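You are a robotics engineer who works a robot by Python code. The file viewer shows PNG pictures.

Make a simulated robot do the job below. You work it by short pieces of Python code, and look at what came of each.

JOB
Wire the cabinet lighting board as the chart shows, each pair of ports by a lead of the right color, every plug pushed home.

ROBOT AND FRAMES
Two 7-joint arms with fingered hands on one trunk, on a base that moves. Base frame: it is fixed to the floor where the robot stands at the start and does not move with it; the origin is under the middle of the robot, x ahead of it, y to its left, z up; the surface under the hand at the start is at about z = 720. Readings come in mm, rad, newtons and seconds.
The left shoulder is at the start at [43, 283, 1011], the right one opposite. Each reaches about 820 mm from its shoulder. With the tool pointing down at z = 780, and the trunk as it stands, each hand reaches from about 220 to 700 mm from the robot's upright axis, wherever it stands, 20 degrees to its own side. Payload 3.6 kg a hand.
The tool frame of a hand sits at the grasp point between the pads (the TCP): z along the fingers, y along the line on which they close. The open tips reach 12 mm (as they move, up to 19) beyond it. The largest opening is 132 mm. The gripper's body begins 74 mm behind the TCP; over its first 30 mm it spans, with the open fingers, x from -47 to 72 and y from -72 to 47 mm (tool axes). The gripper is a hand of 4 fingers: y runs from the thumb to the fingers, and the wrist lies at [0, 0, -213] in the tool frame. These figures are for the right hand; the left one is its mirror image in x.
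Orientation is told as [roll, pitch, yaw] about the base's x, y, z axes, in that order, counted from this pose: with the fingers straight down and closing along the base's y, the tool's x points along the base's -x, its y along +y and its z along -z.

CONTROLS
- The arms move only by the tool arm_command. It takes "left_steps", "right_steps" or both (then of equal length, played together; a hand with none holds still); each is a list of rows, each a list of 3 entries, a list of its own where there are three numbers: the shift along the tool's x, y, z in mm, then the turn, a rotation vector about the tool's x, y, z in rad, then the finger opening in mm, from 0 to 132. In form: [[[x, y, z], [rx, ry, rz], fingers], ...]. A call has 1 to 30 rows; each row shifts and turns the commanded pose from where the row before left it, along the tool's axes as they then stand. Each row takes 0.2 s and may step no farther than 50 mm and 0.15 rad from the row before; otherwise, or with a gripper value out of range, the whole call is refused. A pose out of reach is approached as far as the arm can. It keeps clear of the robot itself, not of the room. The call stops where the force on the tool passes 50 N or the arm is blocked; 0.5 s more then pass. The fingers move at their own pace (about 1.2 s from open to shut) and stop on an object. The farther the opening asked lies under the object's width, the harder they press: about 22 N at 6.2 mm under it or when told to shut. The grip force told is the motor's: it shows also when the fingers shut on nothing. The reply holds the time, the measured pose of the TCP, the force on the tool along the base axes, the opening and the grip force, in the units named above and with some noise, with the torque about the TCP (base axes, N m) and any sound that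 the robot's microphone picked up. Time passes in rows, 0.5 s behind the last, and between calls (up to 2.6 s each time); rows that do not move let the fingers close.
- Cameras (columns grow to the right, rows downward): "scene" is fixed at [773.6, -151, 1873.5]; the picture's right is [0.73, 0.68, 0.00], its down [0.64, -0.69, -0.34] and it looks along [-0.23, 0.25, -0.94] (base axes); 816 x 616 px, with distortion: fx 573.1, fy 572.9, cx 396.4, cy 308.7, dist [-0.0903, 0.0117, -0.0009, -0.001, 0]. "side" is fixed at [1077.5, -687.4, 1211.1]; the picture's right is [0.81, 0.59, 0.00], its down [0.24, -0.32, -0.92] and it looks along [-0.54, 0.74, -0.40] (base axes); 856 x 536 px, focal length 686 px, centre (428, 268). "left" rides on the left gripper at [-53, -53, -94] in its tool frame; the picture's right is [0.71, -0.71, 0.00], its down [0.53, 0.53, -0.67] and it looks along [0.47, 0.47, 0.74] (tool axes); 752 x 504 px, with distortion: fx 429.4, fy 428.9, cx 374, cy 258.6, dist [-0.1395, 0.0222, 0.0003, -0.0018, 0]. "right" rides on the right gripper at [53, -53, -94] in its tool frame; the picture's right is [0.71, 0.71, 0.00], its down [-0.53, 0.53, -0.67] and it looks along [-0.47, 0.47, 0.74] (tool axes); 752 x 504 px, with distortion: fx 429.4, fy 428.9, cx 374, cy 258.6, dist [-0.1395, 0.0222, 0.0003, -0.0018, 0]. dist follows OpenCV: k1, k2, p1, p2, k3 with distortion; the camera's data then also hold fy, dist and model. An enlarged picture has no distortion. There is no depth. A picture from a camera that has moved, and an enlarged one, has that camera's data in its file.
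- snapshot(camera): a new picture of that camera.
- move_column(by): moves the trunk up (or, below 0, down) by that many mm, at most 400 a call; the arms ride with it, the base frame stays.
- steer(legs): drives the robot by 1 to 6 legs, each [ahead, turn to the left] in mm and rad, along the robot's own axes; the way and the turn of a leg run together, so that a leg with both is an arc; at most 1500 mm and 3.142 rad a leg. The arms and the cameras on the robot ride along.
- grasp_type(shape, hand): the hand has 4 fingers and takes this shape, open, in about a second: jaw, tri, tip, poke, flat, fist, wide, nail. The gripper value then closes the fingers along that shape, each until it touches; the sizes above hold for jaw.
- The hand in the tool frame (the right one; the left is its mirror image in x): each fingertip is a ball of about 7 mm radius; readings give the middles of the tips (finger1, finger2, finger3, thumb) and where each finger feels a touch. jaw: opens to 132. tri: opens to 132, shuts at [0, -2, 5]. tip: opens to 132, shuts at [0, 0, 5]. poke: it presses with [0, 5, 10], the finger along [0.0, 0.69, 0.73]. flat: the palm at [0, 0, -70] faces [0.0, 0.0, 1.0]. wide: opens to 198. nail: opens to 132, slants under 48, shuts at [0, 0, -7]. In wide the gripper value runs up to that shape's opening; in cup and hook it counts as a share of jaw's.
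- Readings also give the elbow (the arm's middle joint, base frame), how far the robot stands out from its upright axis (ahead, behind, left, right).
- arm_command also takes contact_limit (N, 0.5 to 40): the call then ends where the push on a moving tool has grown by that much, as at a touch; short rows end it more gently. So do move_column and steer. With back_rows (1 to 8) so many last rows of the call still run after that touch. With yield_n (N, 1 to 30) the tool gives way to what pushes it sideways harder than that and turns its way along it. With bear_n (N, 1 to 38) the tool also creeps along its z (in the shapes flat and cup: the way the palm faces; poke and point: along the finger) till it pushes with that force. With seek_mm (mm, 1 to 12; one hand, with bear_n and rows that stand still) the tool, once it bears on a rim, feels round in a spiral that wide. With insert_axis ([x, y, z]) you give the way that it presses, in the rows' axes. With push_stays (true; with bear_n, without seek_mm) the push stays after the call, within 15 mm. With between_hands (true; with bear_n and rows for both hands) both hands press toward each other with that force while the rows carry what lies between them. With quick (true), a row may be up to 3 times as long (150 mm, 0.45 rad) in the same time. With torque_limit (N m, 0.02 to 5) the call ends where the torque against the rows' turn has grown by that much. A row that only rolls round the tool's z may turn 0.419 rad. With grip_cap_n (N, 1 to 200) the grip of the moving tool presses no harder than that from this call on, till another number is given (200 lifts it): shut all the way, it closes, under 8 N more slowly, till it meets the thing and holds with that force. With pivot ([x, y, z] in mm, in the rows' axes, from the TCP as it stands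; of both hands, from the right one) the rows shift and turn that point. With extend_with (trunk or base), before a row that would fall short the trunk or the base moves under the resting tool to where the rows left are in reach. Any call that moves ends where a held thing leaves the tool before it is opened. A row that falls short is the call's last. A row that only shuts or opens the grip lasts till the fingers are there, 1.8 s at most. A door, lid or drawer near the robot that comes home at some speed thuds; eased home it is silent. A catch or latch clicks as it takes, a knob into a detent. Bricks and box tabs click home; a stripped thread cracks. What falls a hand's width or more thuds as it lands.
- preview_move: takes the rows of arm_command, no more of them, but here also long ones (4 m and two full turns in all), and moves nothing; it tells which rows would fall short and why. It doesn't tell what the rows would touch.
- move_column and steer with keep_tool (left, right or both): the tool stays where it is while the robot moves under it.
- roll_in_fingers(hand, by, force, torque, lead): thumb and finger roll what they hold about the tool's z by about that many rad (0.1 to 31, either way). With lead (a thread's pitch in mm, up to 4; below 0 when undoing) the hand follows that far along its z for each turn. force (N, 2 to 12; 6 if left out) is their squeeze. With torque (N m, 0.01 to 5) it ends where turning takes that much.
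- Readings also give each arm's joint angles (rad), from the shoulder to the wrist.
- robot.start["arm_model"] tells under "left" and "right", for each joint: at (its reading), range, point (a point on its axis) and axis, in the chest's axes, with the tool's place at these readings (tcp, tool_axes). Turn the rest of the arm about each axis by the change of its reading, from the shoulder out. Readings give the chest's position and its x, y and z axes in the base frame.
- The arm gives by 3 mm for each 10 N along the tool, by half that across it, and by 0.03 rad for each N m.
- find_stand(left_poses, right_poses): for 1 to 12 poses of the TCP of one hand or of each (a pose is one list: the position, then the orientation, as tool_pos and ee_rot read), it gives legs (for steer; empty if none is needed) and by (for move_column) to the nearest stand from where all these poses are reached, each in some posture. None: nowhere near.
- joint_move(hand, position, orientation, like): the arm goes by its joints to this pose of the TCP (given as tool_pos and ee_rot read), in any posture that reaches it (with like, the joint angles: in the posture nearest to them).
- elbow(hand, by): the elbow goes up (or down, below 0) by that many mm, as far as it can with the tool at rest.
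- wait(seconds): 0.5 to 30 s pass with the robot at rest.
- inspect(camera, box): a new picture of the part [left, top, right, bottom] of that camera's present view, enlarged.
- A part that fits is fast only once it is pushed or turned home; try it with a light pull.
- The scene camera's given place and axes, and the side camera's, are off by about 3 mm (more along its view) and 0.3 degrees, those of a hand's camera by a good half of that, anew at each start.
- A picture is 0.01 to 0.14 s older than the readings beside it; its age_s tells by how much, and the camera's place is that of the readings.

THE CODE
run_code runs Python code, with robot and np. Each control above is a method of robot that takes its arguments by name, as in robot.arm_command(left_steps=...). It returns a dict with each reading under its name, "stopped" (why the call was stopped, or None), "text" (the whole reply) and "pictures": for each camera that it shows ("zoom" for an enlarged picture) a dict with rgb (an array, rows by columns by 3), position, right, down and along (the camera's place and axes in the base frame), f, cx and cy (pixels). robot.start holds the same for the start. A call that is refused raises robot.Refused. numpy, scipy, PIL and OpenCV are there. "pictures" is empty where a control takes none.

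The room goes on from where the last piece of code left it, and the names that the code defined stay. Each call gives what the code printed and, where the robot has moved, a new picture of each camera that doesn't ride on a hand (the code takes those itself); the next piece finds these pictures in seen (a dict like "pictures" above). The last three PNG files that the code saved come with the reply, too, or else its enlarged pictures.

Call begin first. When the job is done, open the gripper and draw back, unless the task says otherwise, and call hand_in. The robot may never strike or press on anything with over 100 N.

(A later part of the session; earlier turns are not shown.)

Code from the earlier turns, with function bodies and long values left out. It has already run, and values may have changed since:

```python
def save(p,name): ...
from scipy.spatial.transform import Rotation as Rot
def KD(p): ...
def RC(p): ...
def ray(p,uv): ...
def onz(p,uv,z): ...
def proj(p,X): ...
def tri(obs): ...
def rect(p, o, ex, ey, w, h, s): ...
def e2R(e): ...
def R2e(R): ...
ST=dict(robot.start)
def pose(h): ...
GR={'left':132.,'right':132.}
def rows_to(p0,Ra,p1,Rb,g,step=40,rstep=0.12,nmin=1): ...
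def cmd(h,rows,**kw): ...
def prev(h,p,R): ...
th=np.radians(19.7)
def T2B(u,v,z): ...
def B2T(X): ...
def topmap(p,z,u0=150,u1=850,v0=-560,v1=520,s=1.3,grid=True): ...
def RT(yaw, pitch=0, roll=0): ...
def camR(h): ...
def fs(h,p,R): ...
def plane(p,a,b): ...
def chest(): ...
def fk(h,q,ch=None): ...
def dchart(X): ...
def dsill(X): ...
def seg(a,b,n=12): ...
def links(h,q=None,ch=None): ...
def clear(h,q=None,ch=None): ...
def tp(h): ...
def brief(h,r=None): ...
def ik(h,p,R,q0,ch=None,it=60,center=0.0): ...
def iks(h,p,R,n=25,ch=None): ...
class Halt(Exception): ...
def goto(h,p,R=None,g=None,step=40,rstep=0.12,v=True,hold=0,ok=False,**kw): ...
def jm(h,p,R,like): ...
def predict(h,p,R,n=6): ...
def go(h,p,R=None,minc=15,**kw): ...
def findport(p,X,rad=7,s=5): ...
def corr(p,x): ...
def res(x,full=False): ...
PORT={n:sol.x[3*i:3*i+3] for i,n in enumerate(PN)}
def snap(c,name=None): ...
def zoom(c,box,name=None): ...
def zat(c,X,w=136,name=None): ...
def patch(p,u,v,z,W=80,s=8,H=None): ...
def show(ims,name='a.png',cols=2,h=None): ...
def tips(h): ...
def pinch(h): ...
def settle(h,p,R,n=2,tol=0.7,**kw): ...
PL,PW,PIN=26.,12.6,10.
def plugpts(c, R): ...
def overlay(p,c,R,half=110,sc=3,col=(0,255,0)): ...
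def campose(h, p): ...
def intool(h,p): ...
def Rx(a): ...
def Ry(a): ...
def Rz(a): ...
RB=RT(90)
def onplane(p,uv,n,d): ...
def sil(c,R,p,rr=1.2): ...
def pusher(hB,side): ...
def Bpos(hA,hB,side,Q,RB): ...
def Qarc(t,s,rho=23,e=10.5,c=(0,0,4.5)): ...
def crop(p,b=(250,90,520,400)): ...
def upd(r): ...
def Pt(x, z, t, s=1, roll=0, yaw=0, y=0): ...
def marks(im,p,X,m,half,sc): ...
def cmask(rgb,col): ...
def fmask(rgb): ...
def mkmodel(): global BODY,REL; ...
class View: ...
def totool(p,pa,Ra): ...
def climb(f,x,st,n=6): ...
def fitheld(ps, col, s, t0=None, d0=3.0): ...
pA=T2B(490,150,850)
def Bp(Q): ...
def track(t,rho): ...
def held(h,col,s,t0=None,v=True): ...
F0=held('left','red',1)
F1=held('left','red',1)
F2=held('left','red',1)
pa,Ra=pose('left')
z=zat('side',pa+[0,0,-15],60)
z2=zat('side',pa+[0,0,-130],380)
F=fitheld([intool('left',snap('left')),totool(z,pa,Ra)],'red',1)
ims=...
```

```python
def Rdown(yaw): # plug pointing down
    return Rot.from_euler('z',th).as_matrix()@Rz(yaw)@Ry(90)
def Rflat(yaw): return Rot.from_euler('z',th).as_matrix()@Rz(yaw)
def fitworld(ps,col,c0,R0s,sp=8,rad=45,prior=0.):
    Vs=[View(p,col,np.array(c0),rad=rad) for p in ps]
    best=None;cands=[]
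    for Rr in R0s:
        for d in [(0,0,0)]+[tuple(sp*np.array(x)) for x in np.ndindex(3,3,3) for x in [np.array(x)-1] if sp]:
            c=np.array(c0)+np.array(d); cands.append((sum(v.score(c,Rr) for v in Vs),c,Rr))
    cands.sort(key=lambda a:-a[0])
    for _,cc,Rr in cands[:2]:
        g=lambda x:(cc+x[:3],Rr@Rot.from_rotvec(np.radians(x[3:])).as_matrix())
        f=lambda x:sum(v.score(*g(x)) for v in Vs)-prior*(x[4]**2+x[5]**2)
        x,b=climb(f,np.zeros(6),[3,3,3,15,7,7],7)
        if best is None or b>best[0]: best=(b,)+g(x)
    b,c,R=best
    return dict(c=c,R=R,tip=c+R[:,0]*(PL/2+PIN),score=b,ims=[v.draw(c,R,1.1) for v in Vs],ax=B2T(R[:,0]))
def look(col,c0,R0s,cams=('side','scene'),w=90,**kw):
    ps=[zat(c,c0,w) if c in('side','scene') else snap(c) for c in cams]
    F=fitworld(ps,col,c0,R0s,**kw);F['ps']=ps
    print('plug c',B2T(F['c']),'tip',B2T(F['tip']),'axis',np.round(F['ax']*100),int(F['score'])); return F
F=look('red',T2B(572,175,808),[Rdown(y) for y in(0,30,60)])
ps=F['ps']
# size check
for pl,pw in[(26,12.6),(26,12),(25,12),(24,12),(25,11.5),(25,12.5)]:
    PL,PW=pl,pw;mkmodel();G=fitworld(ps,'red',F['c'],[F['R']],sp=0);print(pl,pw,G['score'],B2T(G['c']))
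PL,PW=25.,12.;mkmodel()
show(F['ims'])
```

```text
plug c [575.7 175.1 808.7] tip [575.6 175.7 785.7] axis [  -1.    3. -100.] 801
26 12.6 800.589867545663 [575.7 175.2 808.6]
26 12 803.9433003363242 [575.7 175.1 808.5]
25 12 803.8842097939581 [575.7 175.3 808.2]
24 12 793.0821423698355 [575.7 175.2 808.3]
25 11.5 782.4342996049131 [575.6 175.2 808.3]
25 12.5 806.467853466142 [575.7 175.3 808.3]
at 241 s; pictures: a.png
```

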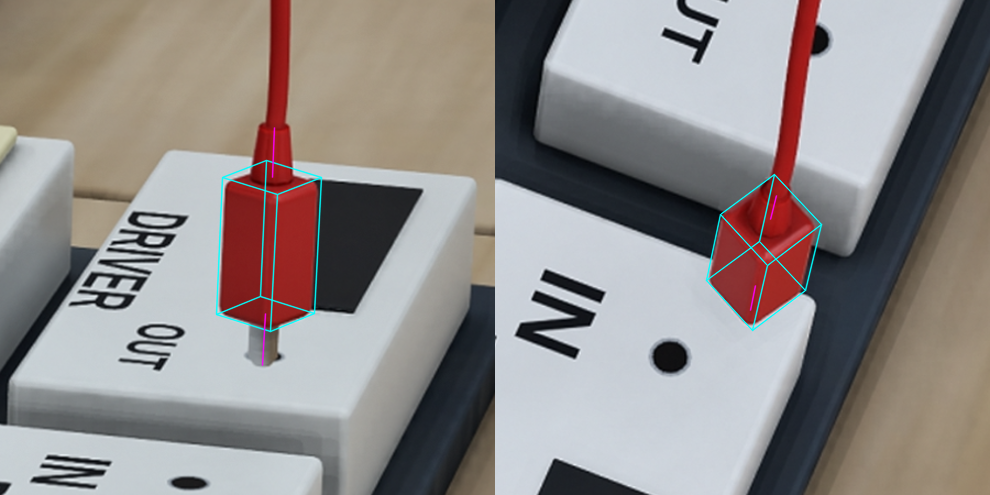

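```python
PL,PW,PIN=25.4,12.4,10.3;mkmodel()
def rel(h,d,step=10,g=None,hold=0,**kw):
    d=np.array(d,float);R=pose(h)[1];n=int(max(1,np.ceil(np.linalg.norm(d)/step)));g=GR[h] if g is None else g
    rows=[[(R.T@d/n).tolist(),[0,0,0],float(g)]]*n+[[[0,0,0],[0,0,0],float(g)]]*hold
    for i in range(0,len(rows),30):
        r=cmd(h,rows[i:i+30],**kw)
        if r['stopped']: print('STOP',r['stopped'][:90]);break
    return r
P=PORT['DIM_IN']
for it,hz in enumerate([6,3,2]):
    d=P+[0,0,hz]-F['tip']; rel('left',d,step=2.5); upd(robot.wait(seconds=6))
    F=look('red',F['c']+d,[F['R']],sp=0); print('  err',B2T(F['tip']-P))
show(F['ims'])
```

```text
plug c [563.9 173.8 789.8] tip [564.5 170.  767.2] axis [  3. -16. -99.] 793
  err [ 1.4 -3.   4.4]
plug c [563.8 174.2 789.6] tip [564.6 169.4 767.1] axis [  4. -21. -98.] 799
  err [ 1.5 -3.6  4.4]
plug c [561.3 179.5 786.1] tip [561.6 178.  763.2] axis [   1.   -7. -100.] 789
  err [-1.6  4.9  0.4]
at 263 s; pictures: scene, side, a.png
```

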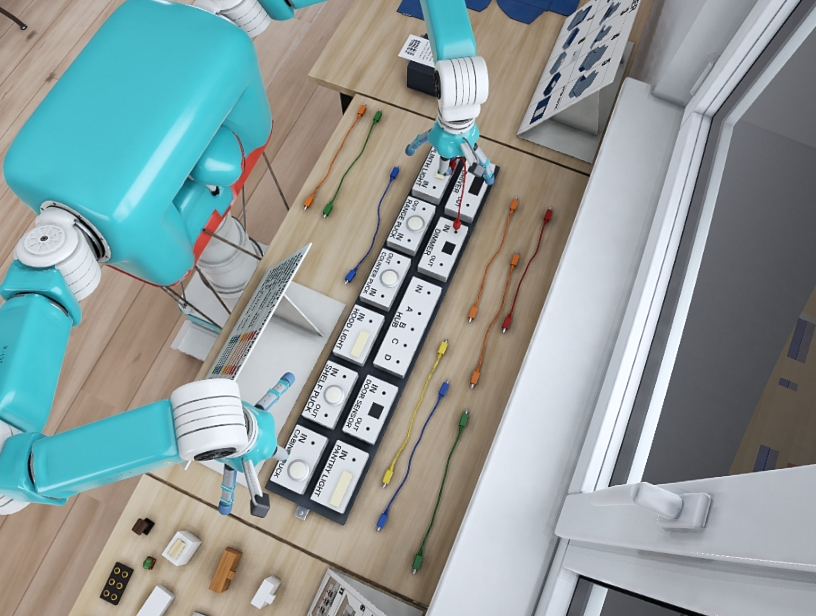

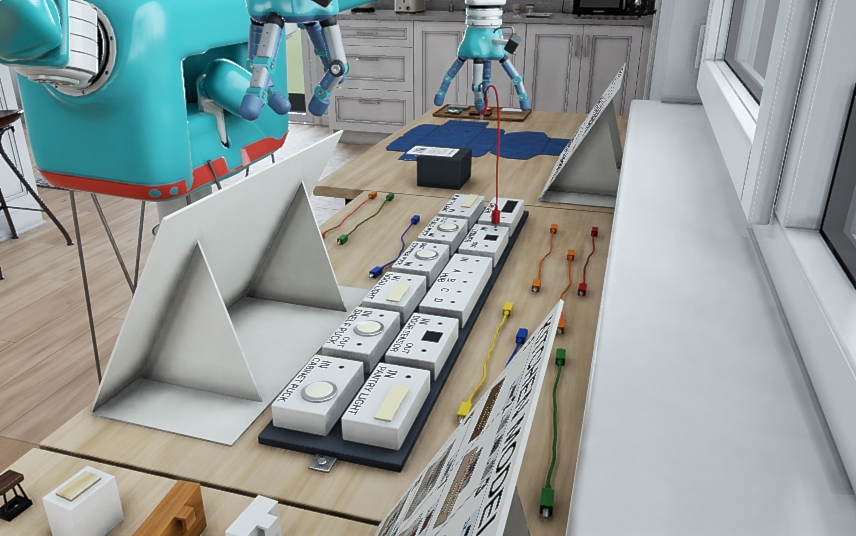

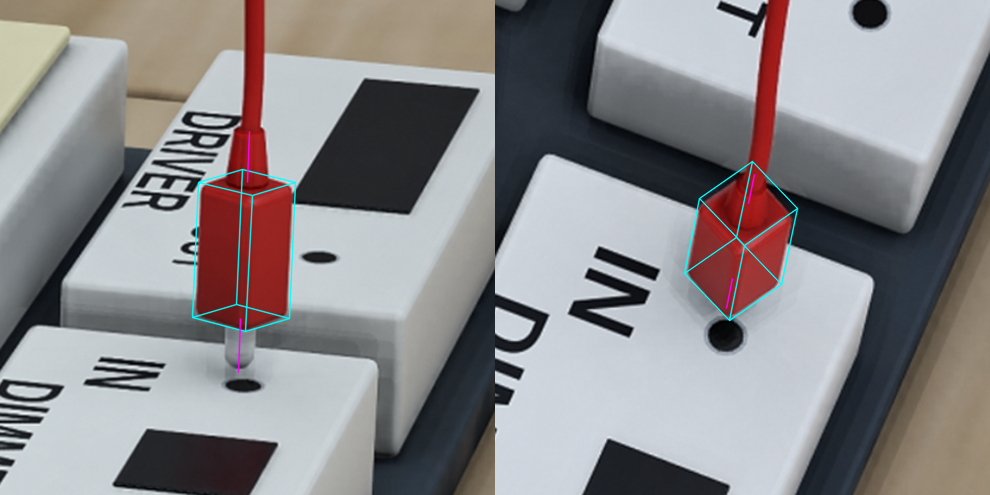

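```python
def hang(col,c0,cams=('side','scene'),sp=0): return look(col,c0,[Rdown(y) for y in(0,30,60)],cams=cams,sp=sp,prior=2.)
rel('left',[0,0,4],step=2); rel('left',T2B(1.7,-6,0),step=1.5); upd(robot.wait(seconds=6))
F=hang('red',F['c']+T2B(1.7,-6,4))
for it in range(3):
    e=F['c']-P; print('err',B2T(e)-[0,0,23])
    if np.hypot(e[0],e[1])<0.6: break
    rel('left',-e+[0,0,23+2.5],step=1); upd(robot.wait(seconds=5)); F=hang('red',P+[0,0,25.5])
show(F['ims'])
```

```text
plug c [562.9 172.1 790.9] tip [563.  171.9 767.9] axis [   0.   -1. -100.] 791
err [-0.2 -0.9  5.1]
plug c [562.9 172.2 790.8] tip [562.9 172.  767.8] axis [  -0.   -1. -100.] 793
err [-0.2 -0.9  5.1]
plug c [562.9 173.9 785. ] tip [562.9 173.7 762. ] axis [  -0.   -1. -100.] 785
err [-0.2  0.8 -0.7]
plug c [564.3 175.2 785. ] tip [564.4 175.1 762. ] axis [   0.   -1. -100.] 784
at 290 s; pictures: scene, side, a.png
```

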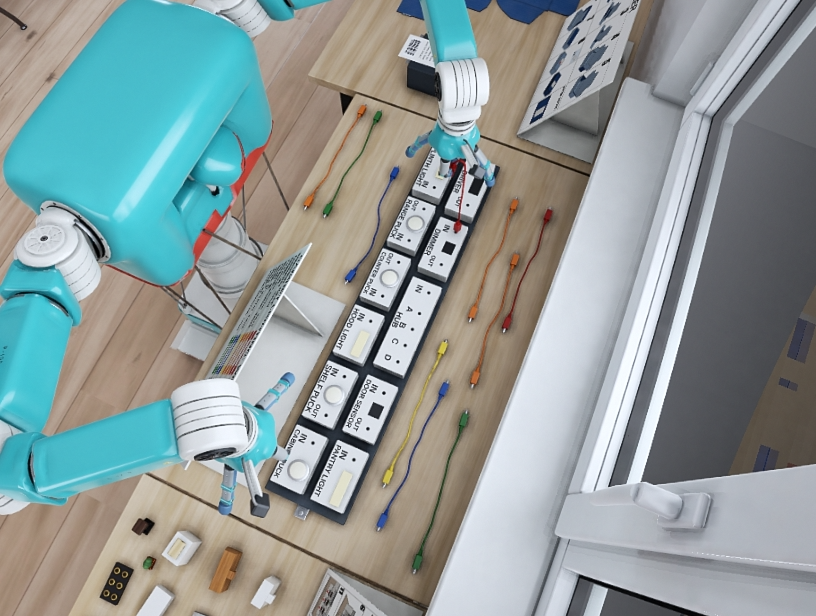

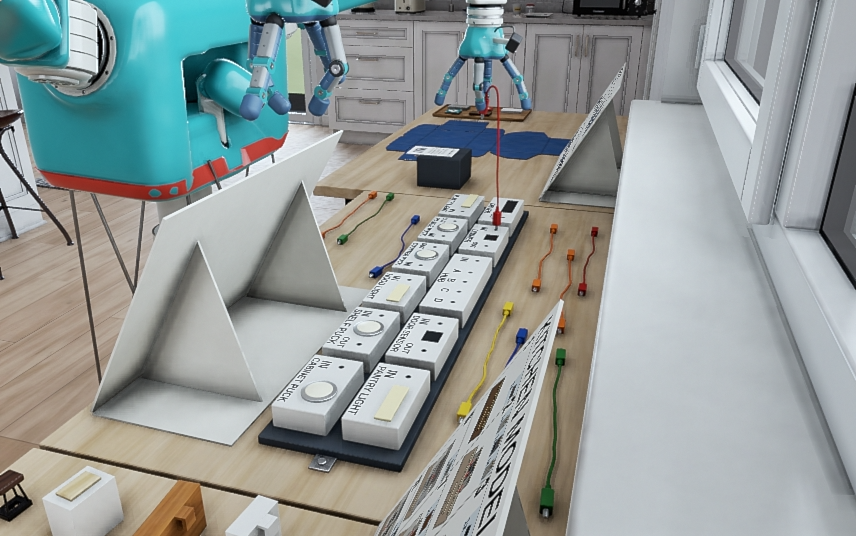

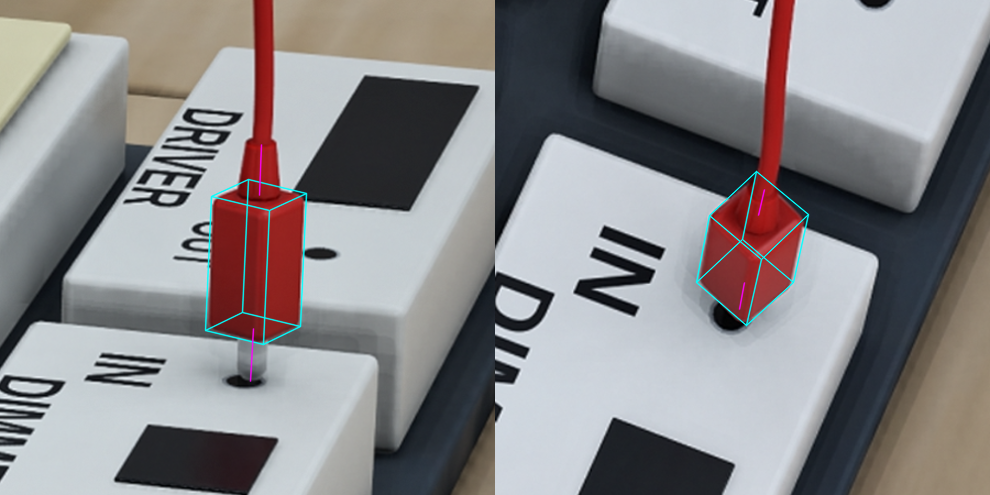

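```python
brief('left')
rel('left',T2B(-1.2,-2,1),step=1); upd(robot.wait(seconds=2)); brief('left'); F=hang('red',P+[0,0,23]); ims=[F['ims'][0]]
rel('left',[0,0,-6],step=1); upd(robot.wait(seconds=2)); brief('left'); F=hang('red',P+[0,0,20]); ims+=[F['ims'][0]]
rel('left',[0,0,-6],step=1); upd(robot.wait(seconds=2)); brief('left'); F=hang('red',P+[0,0,17]); ims+=F['ims']
show(ims,cols=4)
```

```text
l [530.7 171.1 995.8] rpy [ 0.   0.  -0.1] F [ 0.2  0.2 -0.1] op 4.2 gf 7.6 clr 236 212 q [ 1.8  0.9 -1.4  1.6 -1.3  1.5 -0.6]  
l [529.9 168.5 996.7] rpy [ 0.   0.  -0.1] F [-0.9  0.2 -0.4] op 4.2 gf 8.0 clr 234 213 q [ 1.8  0.9 -1.4  1.6 -1.3  1.5 -0.6]  
plug c [564.3 175.4 785. ] tip [564.4 175.2 762. ] axis [   0.   -1. -100.] 786
l [528.  168.7 990.4] rpy [ 0.   0.  -0.1] F [ 0.3  0.5 -0.6] op 3.9 gf 8.0 clr 232 212 q [ 1.7  0.9 -1.4  1.6 -1.3  1.5 -0.6]  
plug c [570.6 177.1 784.2] tip [571.  177.  761.2] axis [   2.   -0. -100.] 741
l [528.4 167.7 984.8] rpy [ 0.   0.  -0.1] F [ 0.1  0.2 -0.3] op 4.4 gf 8.4 clr 231 210 q [ 1.7  0.9 -1.5  1.6 -1.3  1.5 -0.6]  
plug c [575.  174.1 781.4] tip [574.5 174.1 758.4] axis [  -2.    0. -100.] 407
at 302 s; pictures: scene, side, a.png
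```

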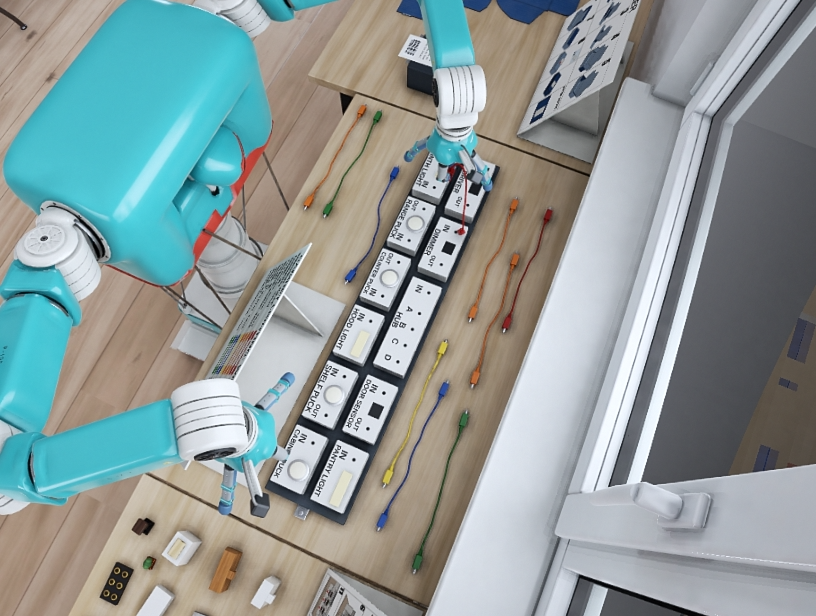

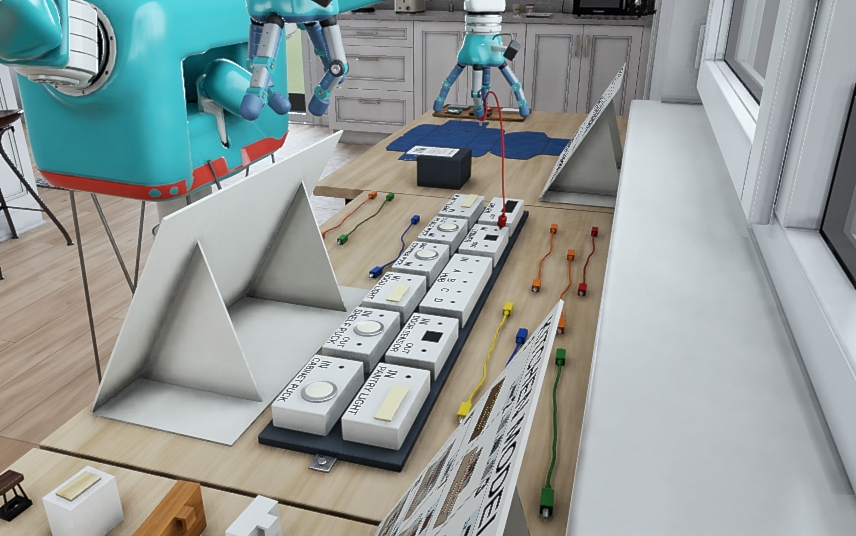

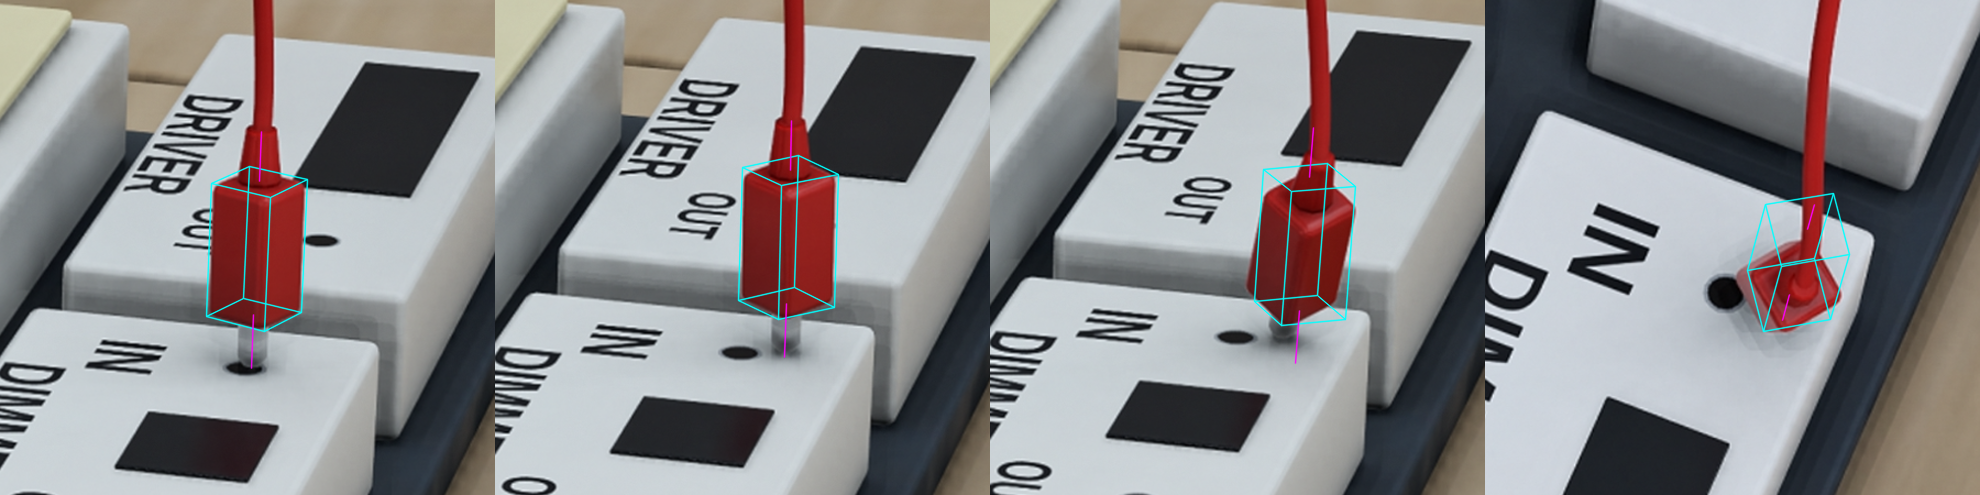

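```python
rel('left',[0,0,22],step=2); upd(robot.wait(seconds=10)); H=held('left','red',1)
F=hang('red',P+[0,0,32],sp=6)
for it in range(5):
    e=F['c']-P; print('err',B2T(e)-[0,0,23],tp('left'))
    if np.hypot(e[0],e[1])<0.6: break
    rel('left',-e*[1,1,0]+[0,0,6],step=2); rel('left',[0,0,-6+(30-e[2])],step=2); upd(robot.wait(seconds=8)); F=hang('red',P+[0,0,30])
show(F['ims']+H['ims'],cols=3)
```

```text
held [ 0.2  3.6 79.7  0.1 -1.3 -1.2] tip [ 0.6  0.  28. ] 247 op 4.1 [-0.1  8.4  4.1 -0.4 -8.9  4.6]
plug c [562.6 171.3 797.2] tip [562.6 171.  774.2] axis [   0.   -2. -100.] 792
err [-0.5 -1.7 11.4] [ 528.3  169.  1006. ]
plug c [563.4 173.3 793. ] tip [563.4 173.1 770. ] axis [   0.   -1. -100.] 786
err [0.3 0.2 7.2] [ 528.3  171.3 1003. ]
at 326 s; pictures: scene, side, a.png
```

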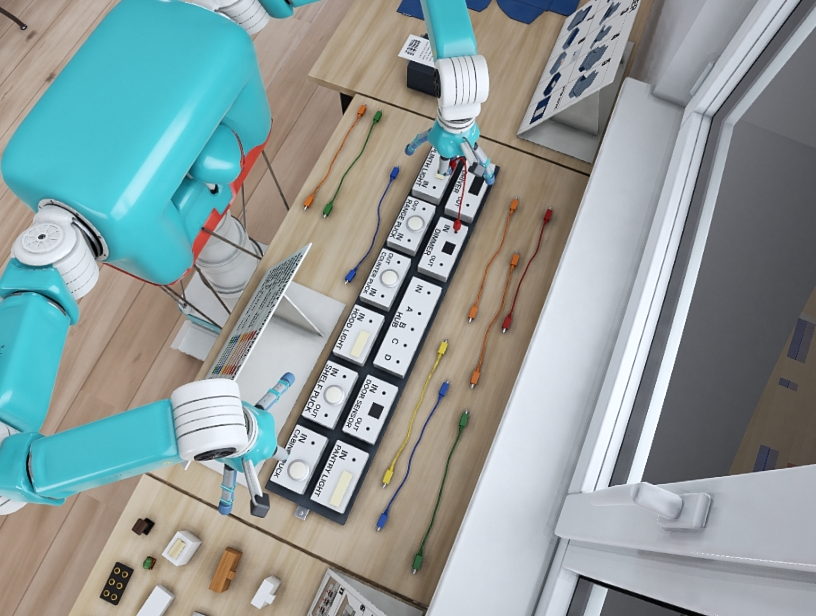

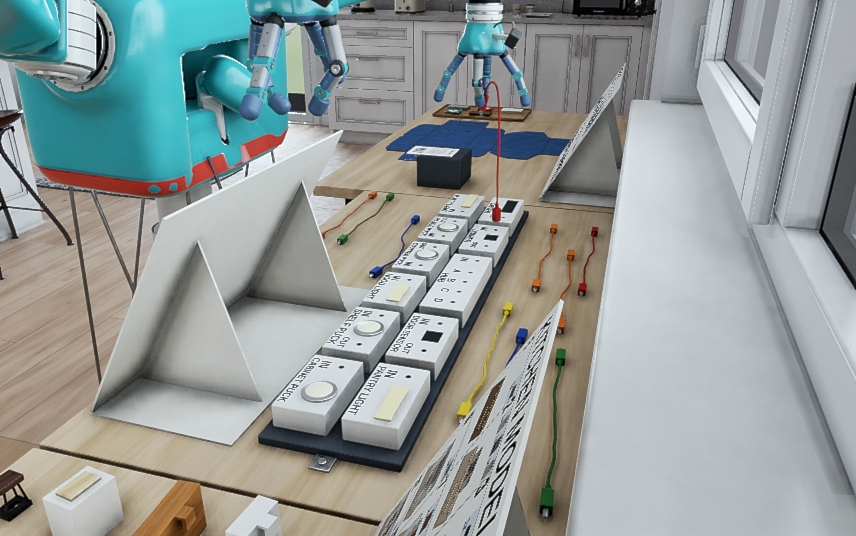

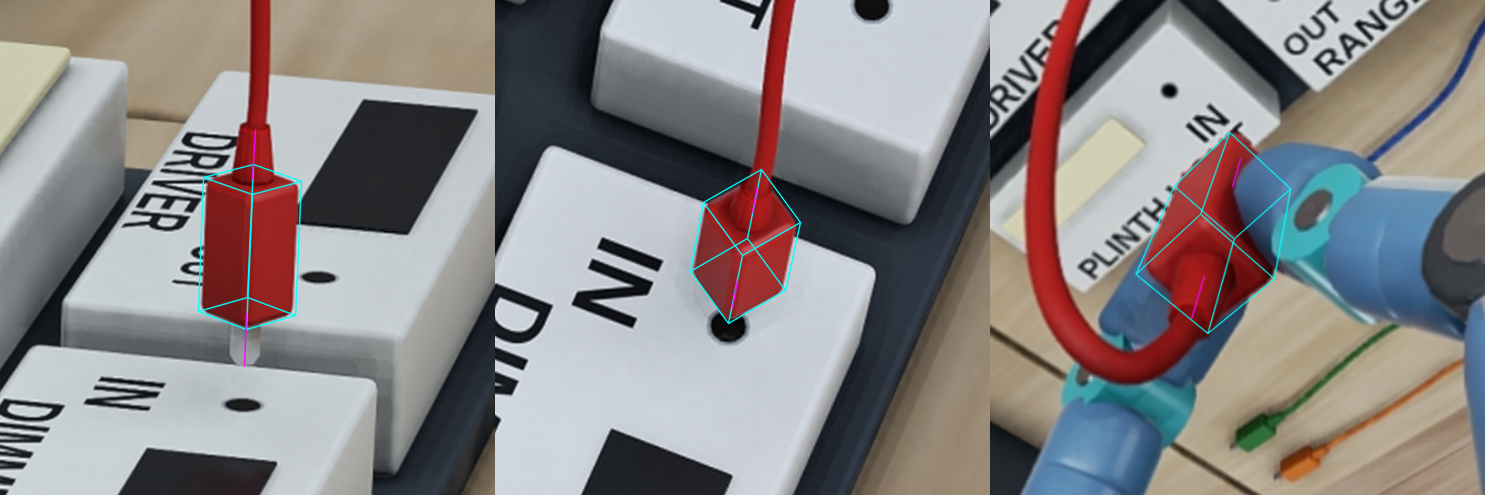

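```python
ims=[]
for dz in(-6,-4,-4,-4):
    rel('left',[0,0,dz],step=1.5); upd(robot.wait(seconds=1)); F=hang('red',F['c']+[0,0,dz/2]); print(B2T(F['c']-P)-[0,0,23],tp('left')); ims+=[F['ims'][0]]
show(ims,cols=4)
```

```text
plug c [564.2 169.1 788.1] tip [564.2 169.1 765.1] axis [   0.    0. -100.] 778
[ 1.  -4.   2.3] [529.4 170.2 996.2]
plug c [564.3 173.4 785. ] tip [563.8 173.2 762. ] axis [  -2.   -1. -100.] 772
[ 1.1  0.3 -0.8] [529.  170.1 993. ]
plug c [570.4 177.2 782.7] tip [569.  177.  759.7] axis [  -6.   -1. -100.] 571
[ 7.3  4.1 -3.1] [529.8 171.3 988.6]
plug c [574.3 176.9 780.8] tip [573.4 176.9 757.8] axis [  -4.   -0. -100.] 413
[11.2  3.8 -5. ] [527.8 172.  985.2]
at 335 s; pictures: scene, side, a.png
```

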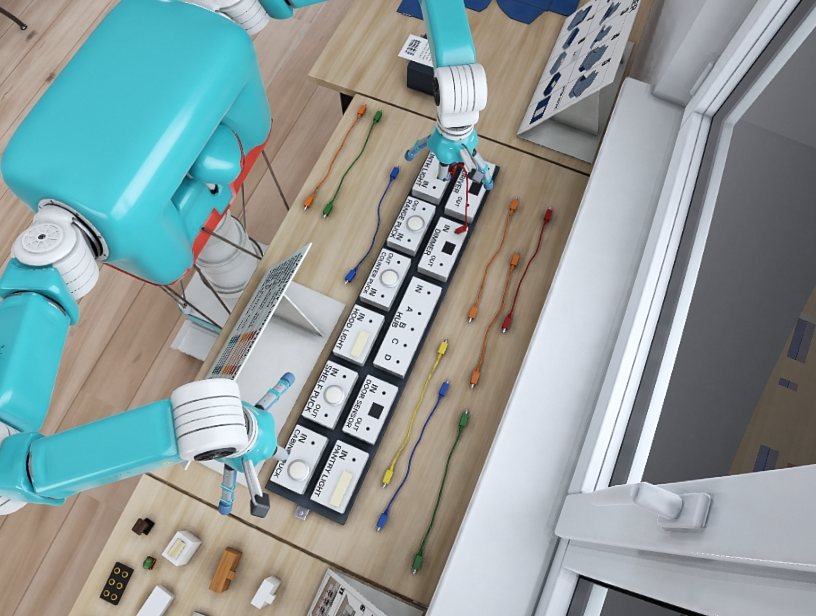

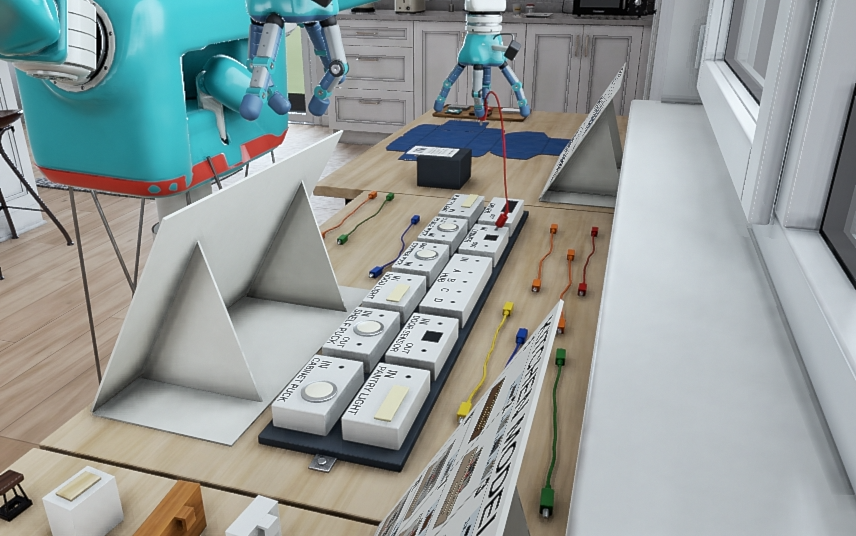

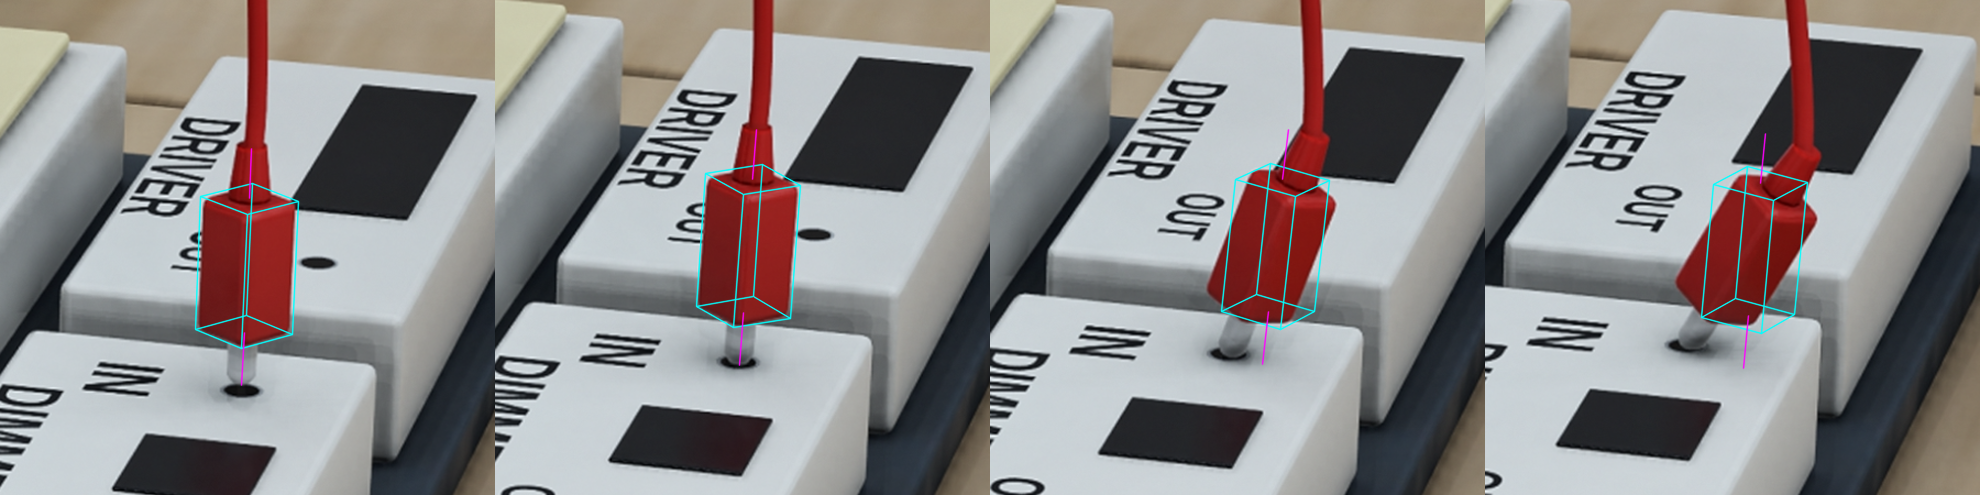

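```python
rel('left',[0,0,25],step=5)
go('left',T2B(512,78,1008),RT(0),step=10,v=False); upd(robot.wait(seconds=3))
go('left',T2B(512,80,990),RT(0),step=5,v=False)
go('left',T2B(515,120,950),RT(0),step=10,v=False)
go('left',T2B(535,190,880),RT(0),step=12,v=False)
go('left',T2B(560,246,825),RT(0),step=12,hold=2)
H=held('left','red',1)
pa,Ra=pose('left');z=zat('side',pa+[0,0,-15],70); z2=zat('scene',T2B(550,150,770),200); z3=zat('side',T2B(550,150,800),200)
H=fitheld([intool('left',snap('left')),totool(z,pa,Ra)],'red',1);print(H['x'],H['tip'],tips('left').ravel())
show(H['ims']+[z2,z3],cols=2)
```

```text
l [560.2 246.7 826.4] rpy [-0.1 -0.1 -0.2] F [-0.5  0.6  0.1] op 4.1 gf 8.1 clr 312 134 q [ 1.4  0.9 -1.6  1.5 -1.5  1.2 -0.8]  
held [-1.3  3.8 77.9  0.1 -2.1 -1.1] tip [ 0.8 -0.  26.5] 240 op 4.1 [ 0.2  7.6  4.5 -0.1 -7.7  4.6]
[ 3.2  2.9 78.9  1.4  0.9 -2.3] [ 2.2  1.3 30.8] [-74.7  -0.2   3.9   0.2   7.6   4.5  75.9   0.    4.3  -0.1  -7.7   4.6]
at 349 s; pictures: scene, side, a.png
```

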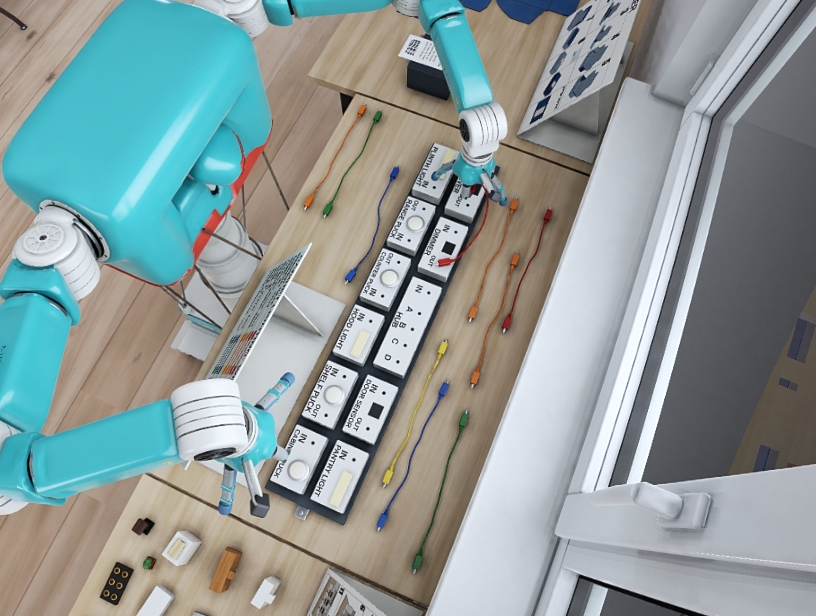

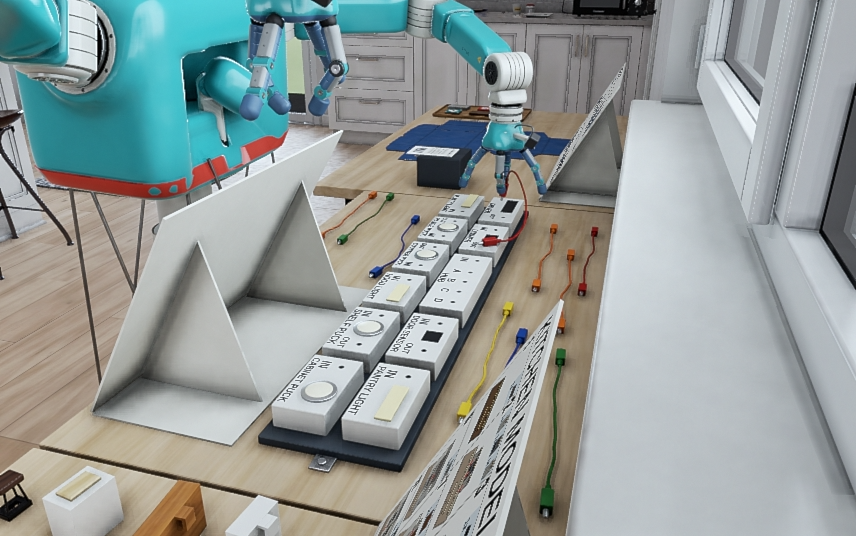

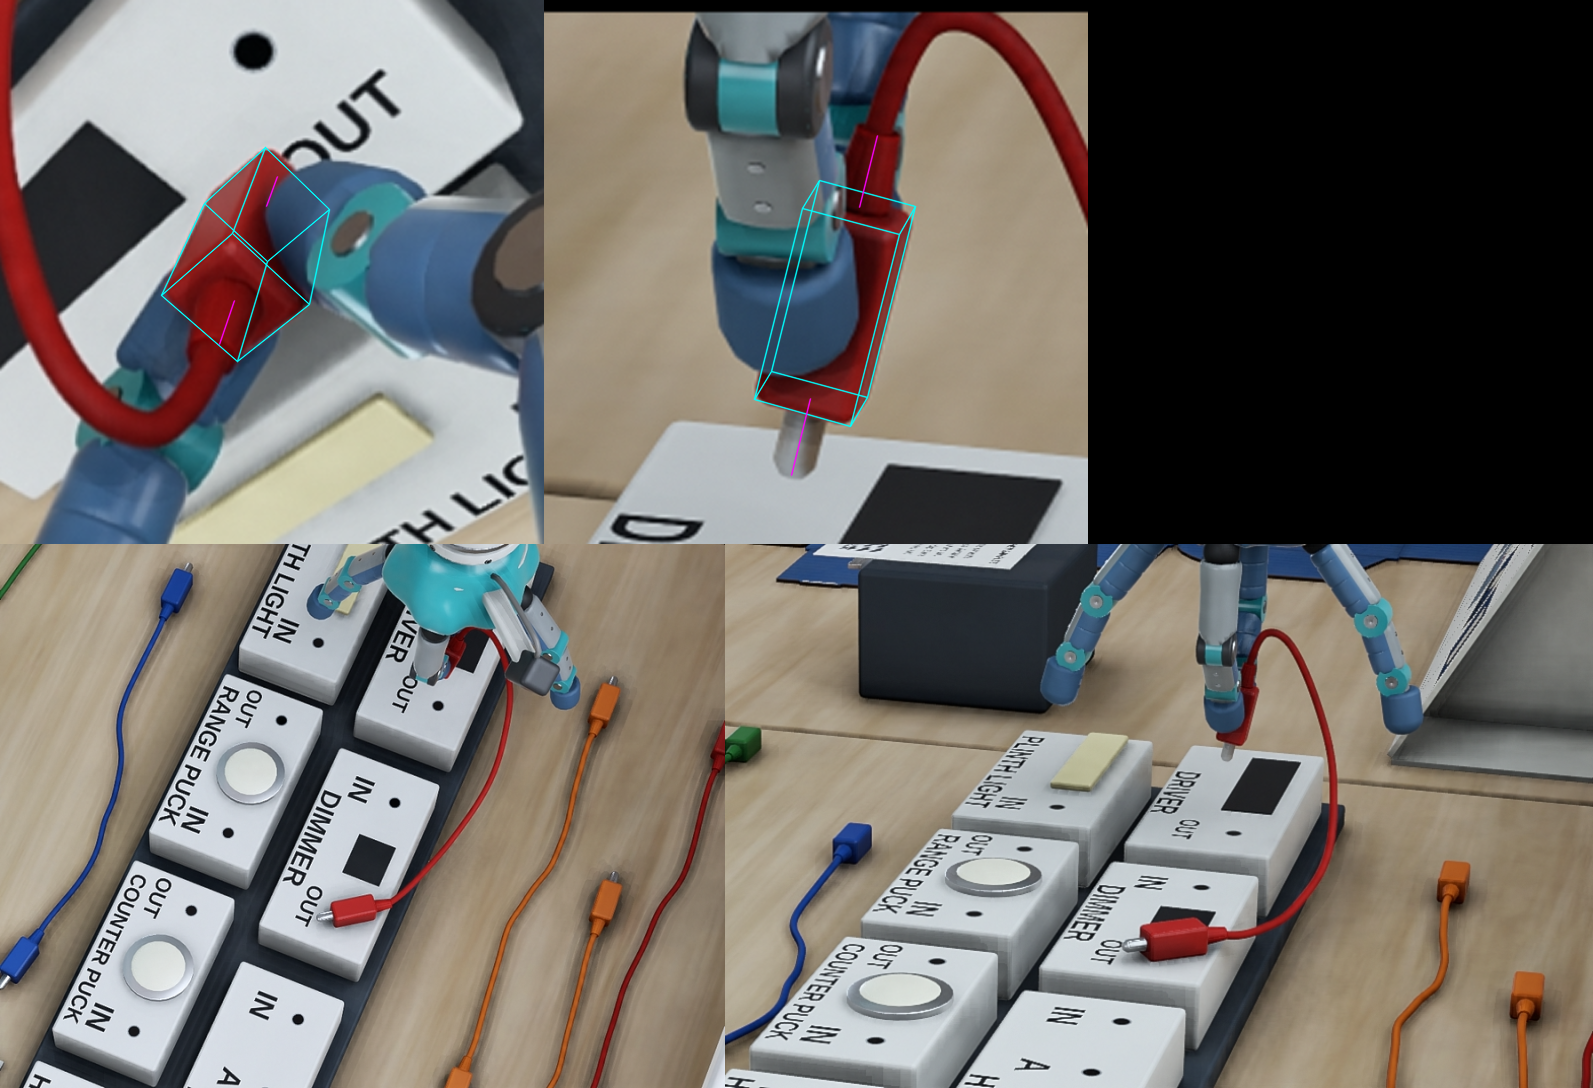

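```python
cmd('left',[[[0,0,0],[0,0,0],0]]*3,grip_cap_n=15)
H=held('left','red',1)
P=PORT['DRV_OUT']
t=H['x'][2]; Rh=RT(0)@Ry(-(90-t)*0.9); print('axis',B2T(Rh@H['R'][:,0])*100)
tipT=np.array([H['tip'][0]+0.6,0,28.8])
goto('left',P+[0,0,14]-Rh@tipT,Rh,step=5,rstep=0.04,hold=1)
goto('left',P+[0,0,4]-Rh@tipT,Rh,step=3,hold=2)
H=held('left','red',1)
pa,Ra=pose('left');z=zat('side',P+[0,0,12],60);z2=zat('scene',P+[0,0,12],60)
F=fitworld([snap('left'),z,z2],'red',pa+Ra@H['c'],[Ra@H['R']],sp=0);print(B2T(F['tip']-P),F['ax']*100,'by hand cam',B2T(pa+Ra@tipT-P))
show([z,z2]+F['ims'],cols=3,h=450)
```

```text
held [-1.   3.7 78.2 -0.  -1.8 -1.1] tip [ 0.9 -0.1 26.8] 239 op 4.3 [-0.7  6.3  5.6 -0.8 -8.5  3.9]
axis [  -2.1   -0.4 -100. ]
l [558.6 247.1 804.2] rpy [  0.2 -10.8  -0. ] F [-0.8  0.4  0.2] op 4.4 gf 15.3 clr 293 156 q [ 1.4  1.  -1.6  1.6 -1.7  1.1 -0.6]  
l [559.4 243.6 794.7] rpy [ -0.3 -10.8  -0.2] F [ 0.2 -0.2 -0.6] op 4.4 gf 15.2 clr 292 155 q [ 1.4  1.  -1.6  1.6 -1.7  1.  -0.6]  
held [-1.2  3.7 78.  -0.  -1.9 -0.9] tip [ 0.9 -0.1 26.5] 236 op 4.4 [-0.7  6.3  5.6 -0.8 -8.5  3.9]
[ 2.4 -9.   5. ] [  5.3 -38.6 -92.1] by hand cam [ 0.1 -2.4  3.4]
at 352 s; pictures: scene, side, a.png
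```

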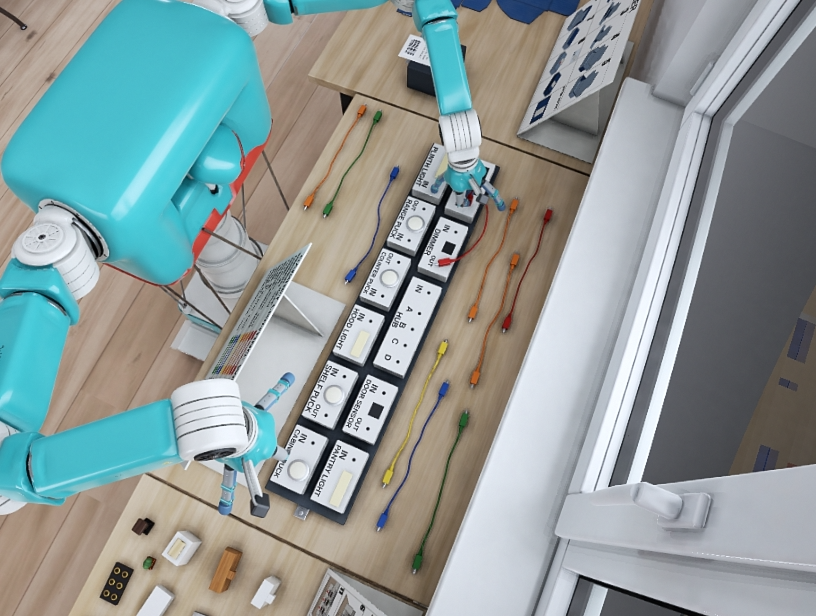

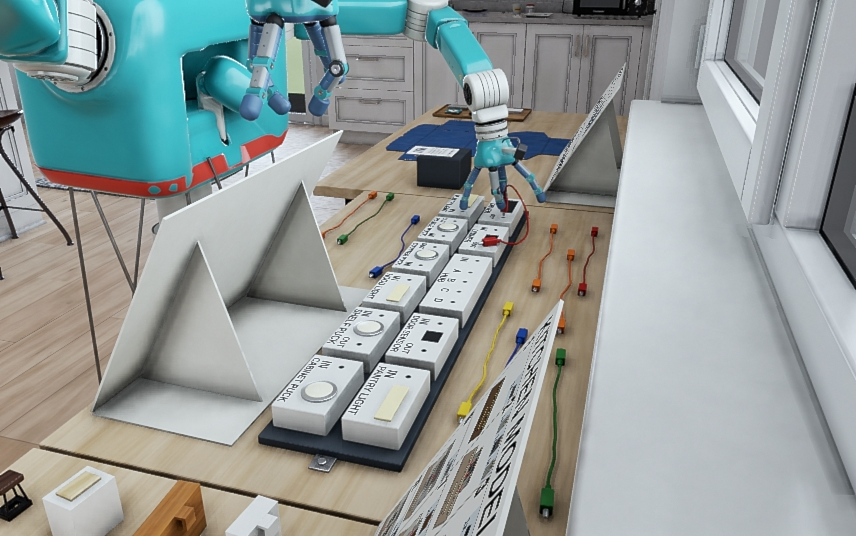

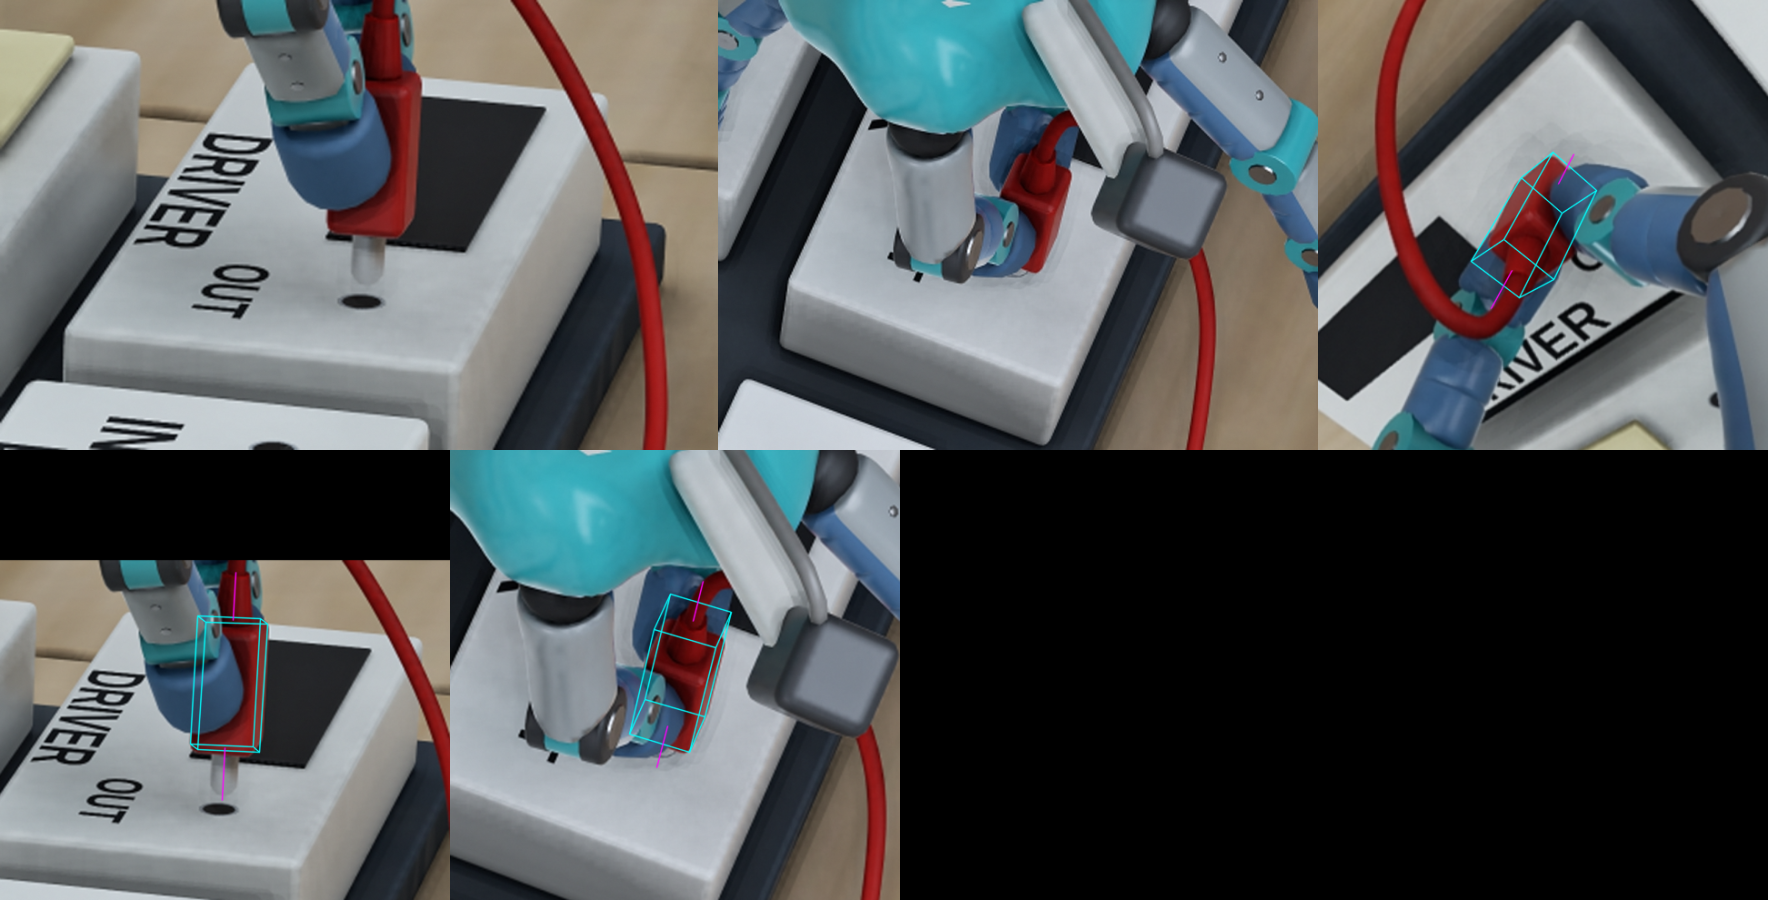

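```python
def fitpos(ps,col,c0,R,sig=None):
    Vs=[View(p,col,np.array(c0),rad=36) for p in ps]
    f=lambda x:sum(v.score(c0+x,R) for v in Vs)-(0 if sig is None else (x@x)/sig**2)
    x,b=climb(f,np.zeros(3),[1.5]*3,6);c=c0+x
    return dict(c=c,R=R,tip=c+R[:,0]*(PL/2+PIN),score=b,ims=[v.draw(c,R,1.3) for v in Vs],dx=x)
F=fitpos([z,z2],'red',pa+Ra@H['c'],Ra@H['R']);print(B2T(F['tip']-P),B2T(F['dx']),F['score'])
print(B2T(fk('left',ST['left_joint angles'])[0]-pa),ST['left_joint angles'])
show(F['ims'])
```

```text
[ 1.1 -2.6  3.8] [ 0.9 -0.1 -1.9] 390.2744053506566
[-0.5  1.   2.8] [1.401, 0.97, -1.634, 1.634, -1.745, 1.031, -0.55]
at 352 s; pictures: a.png
```

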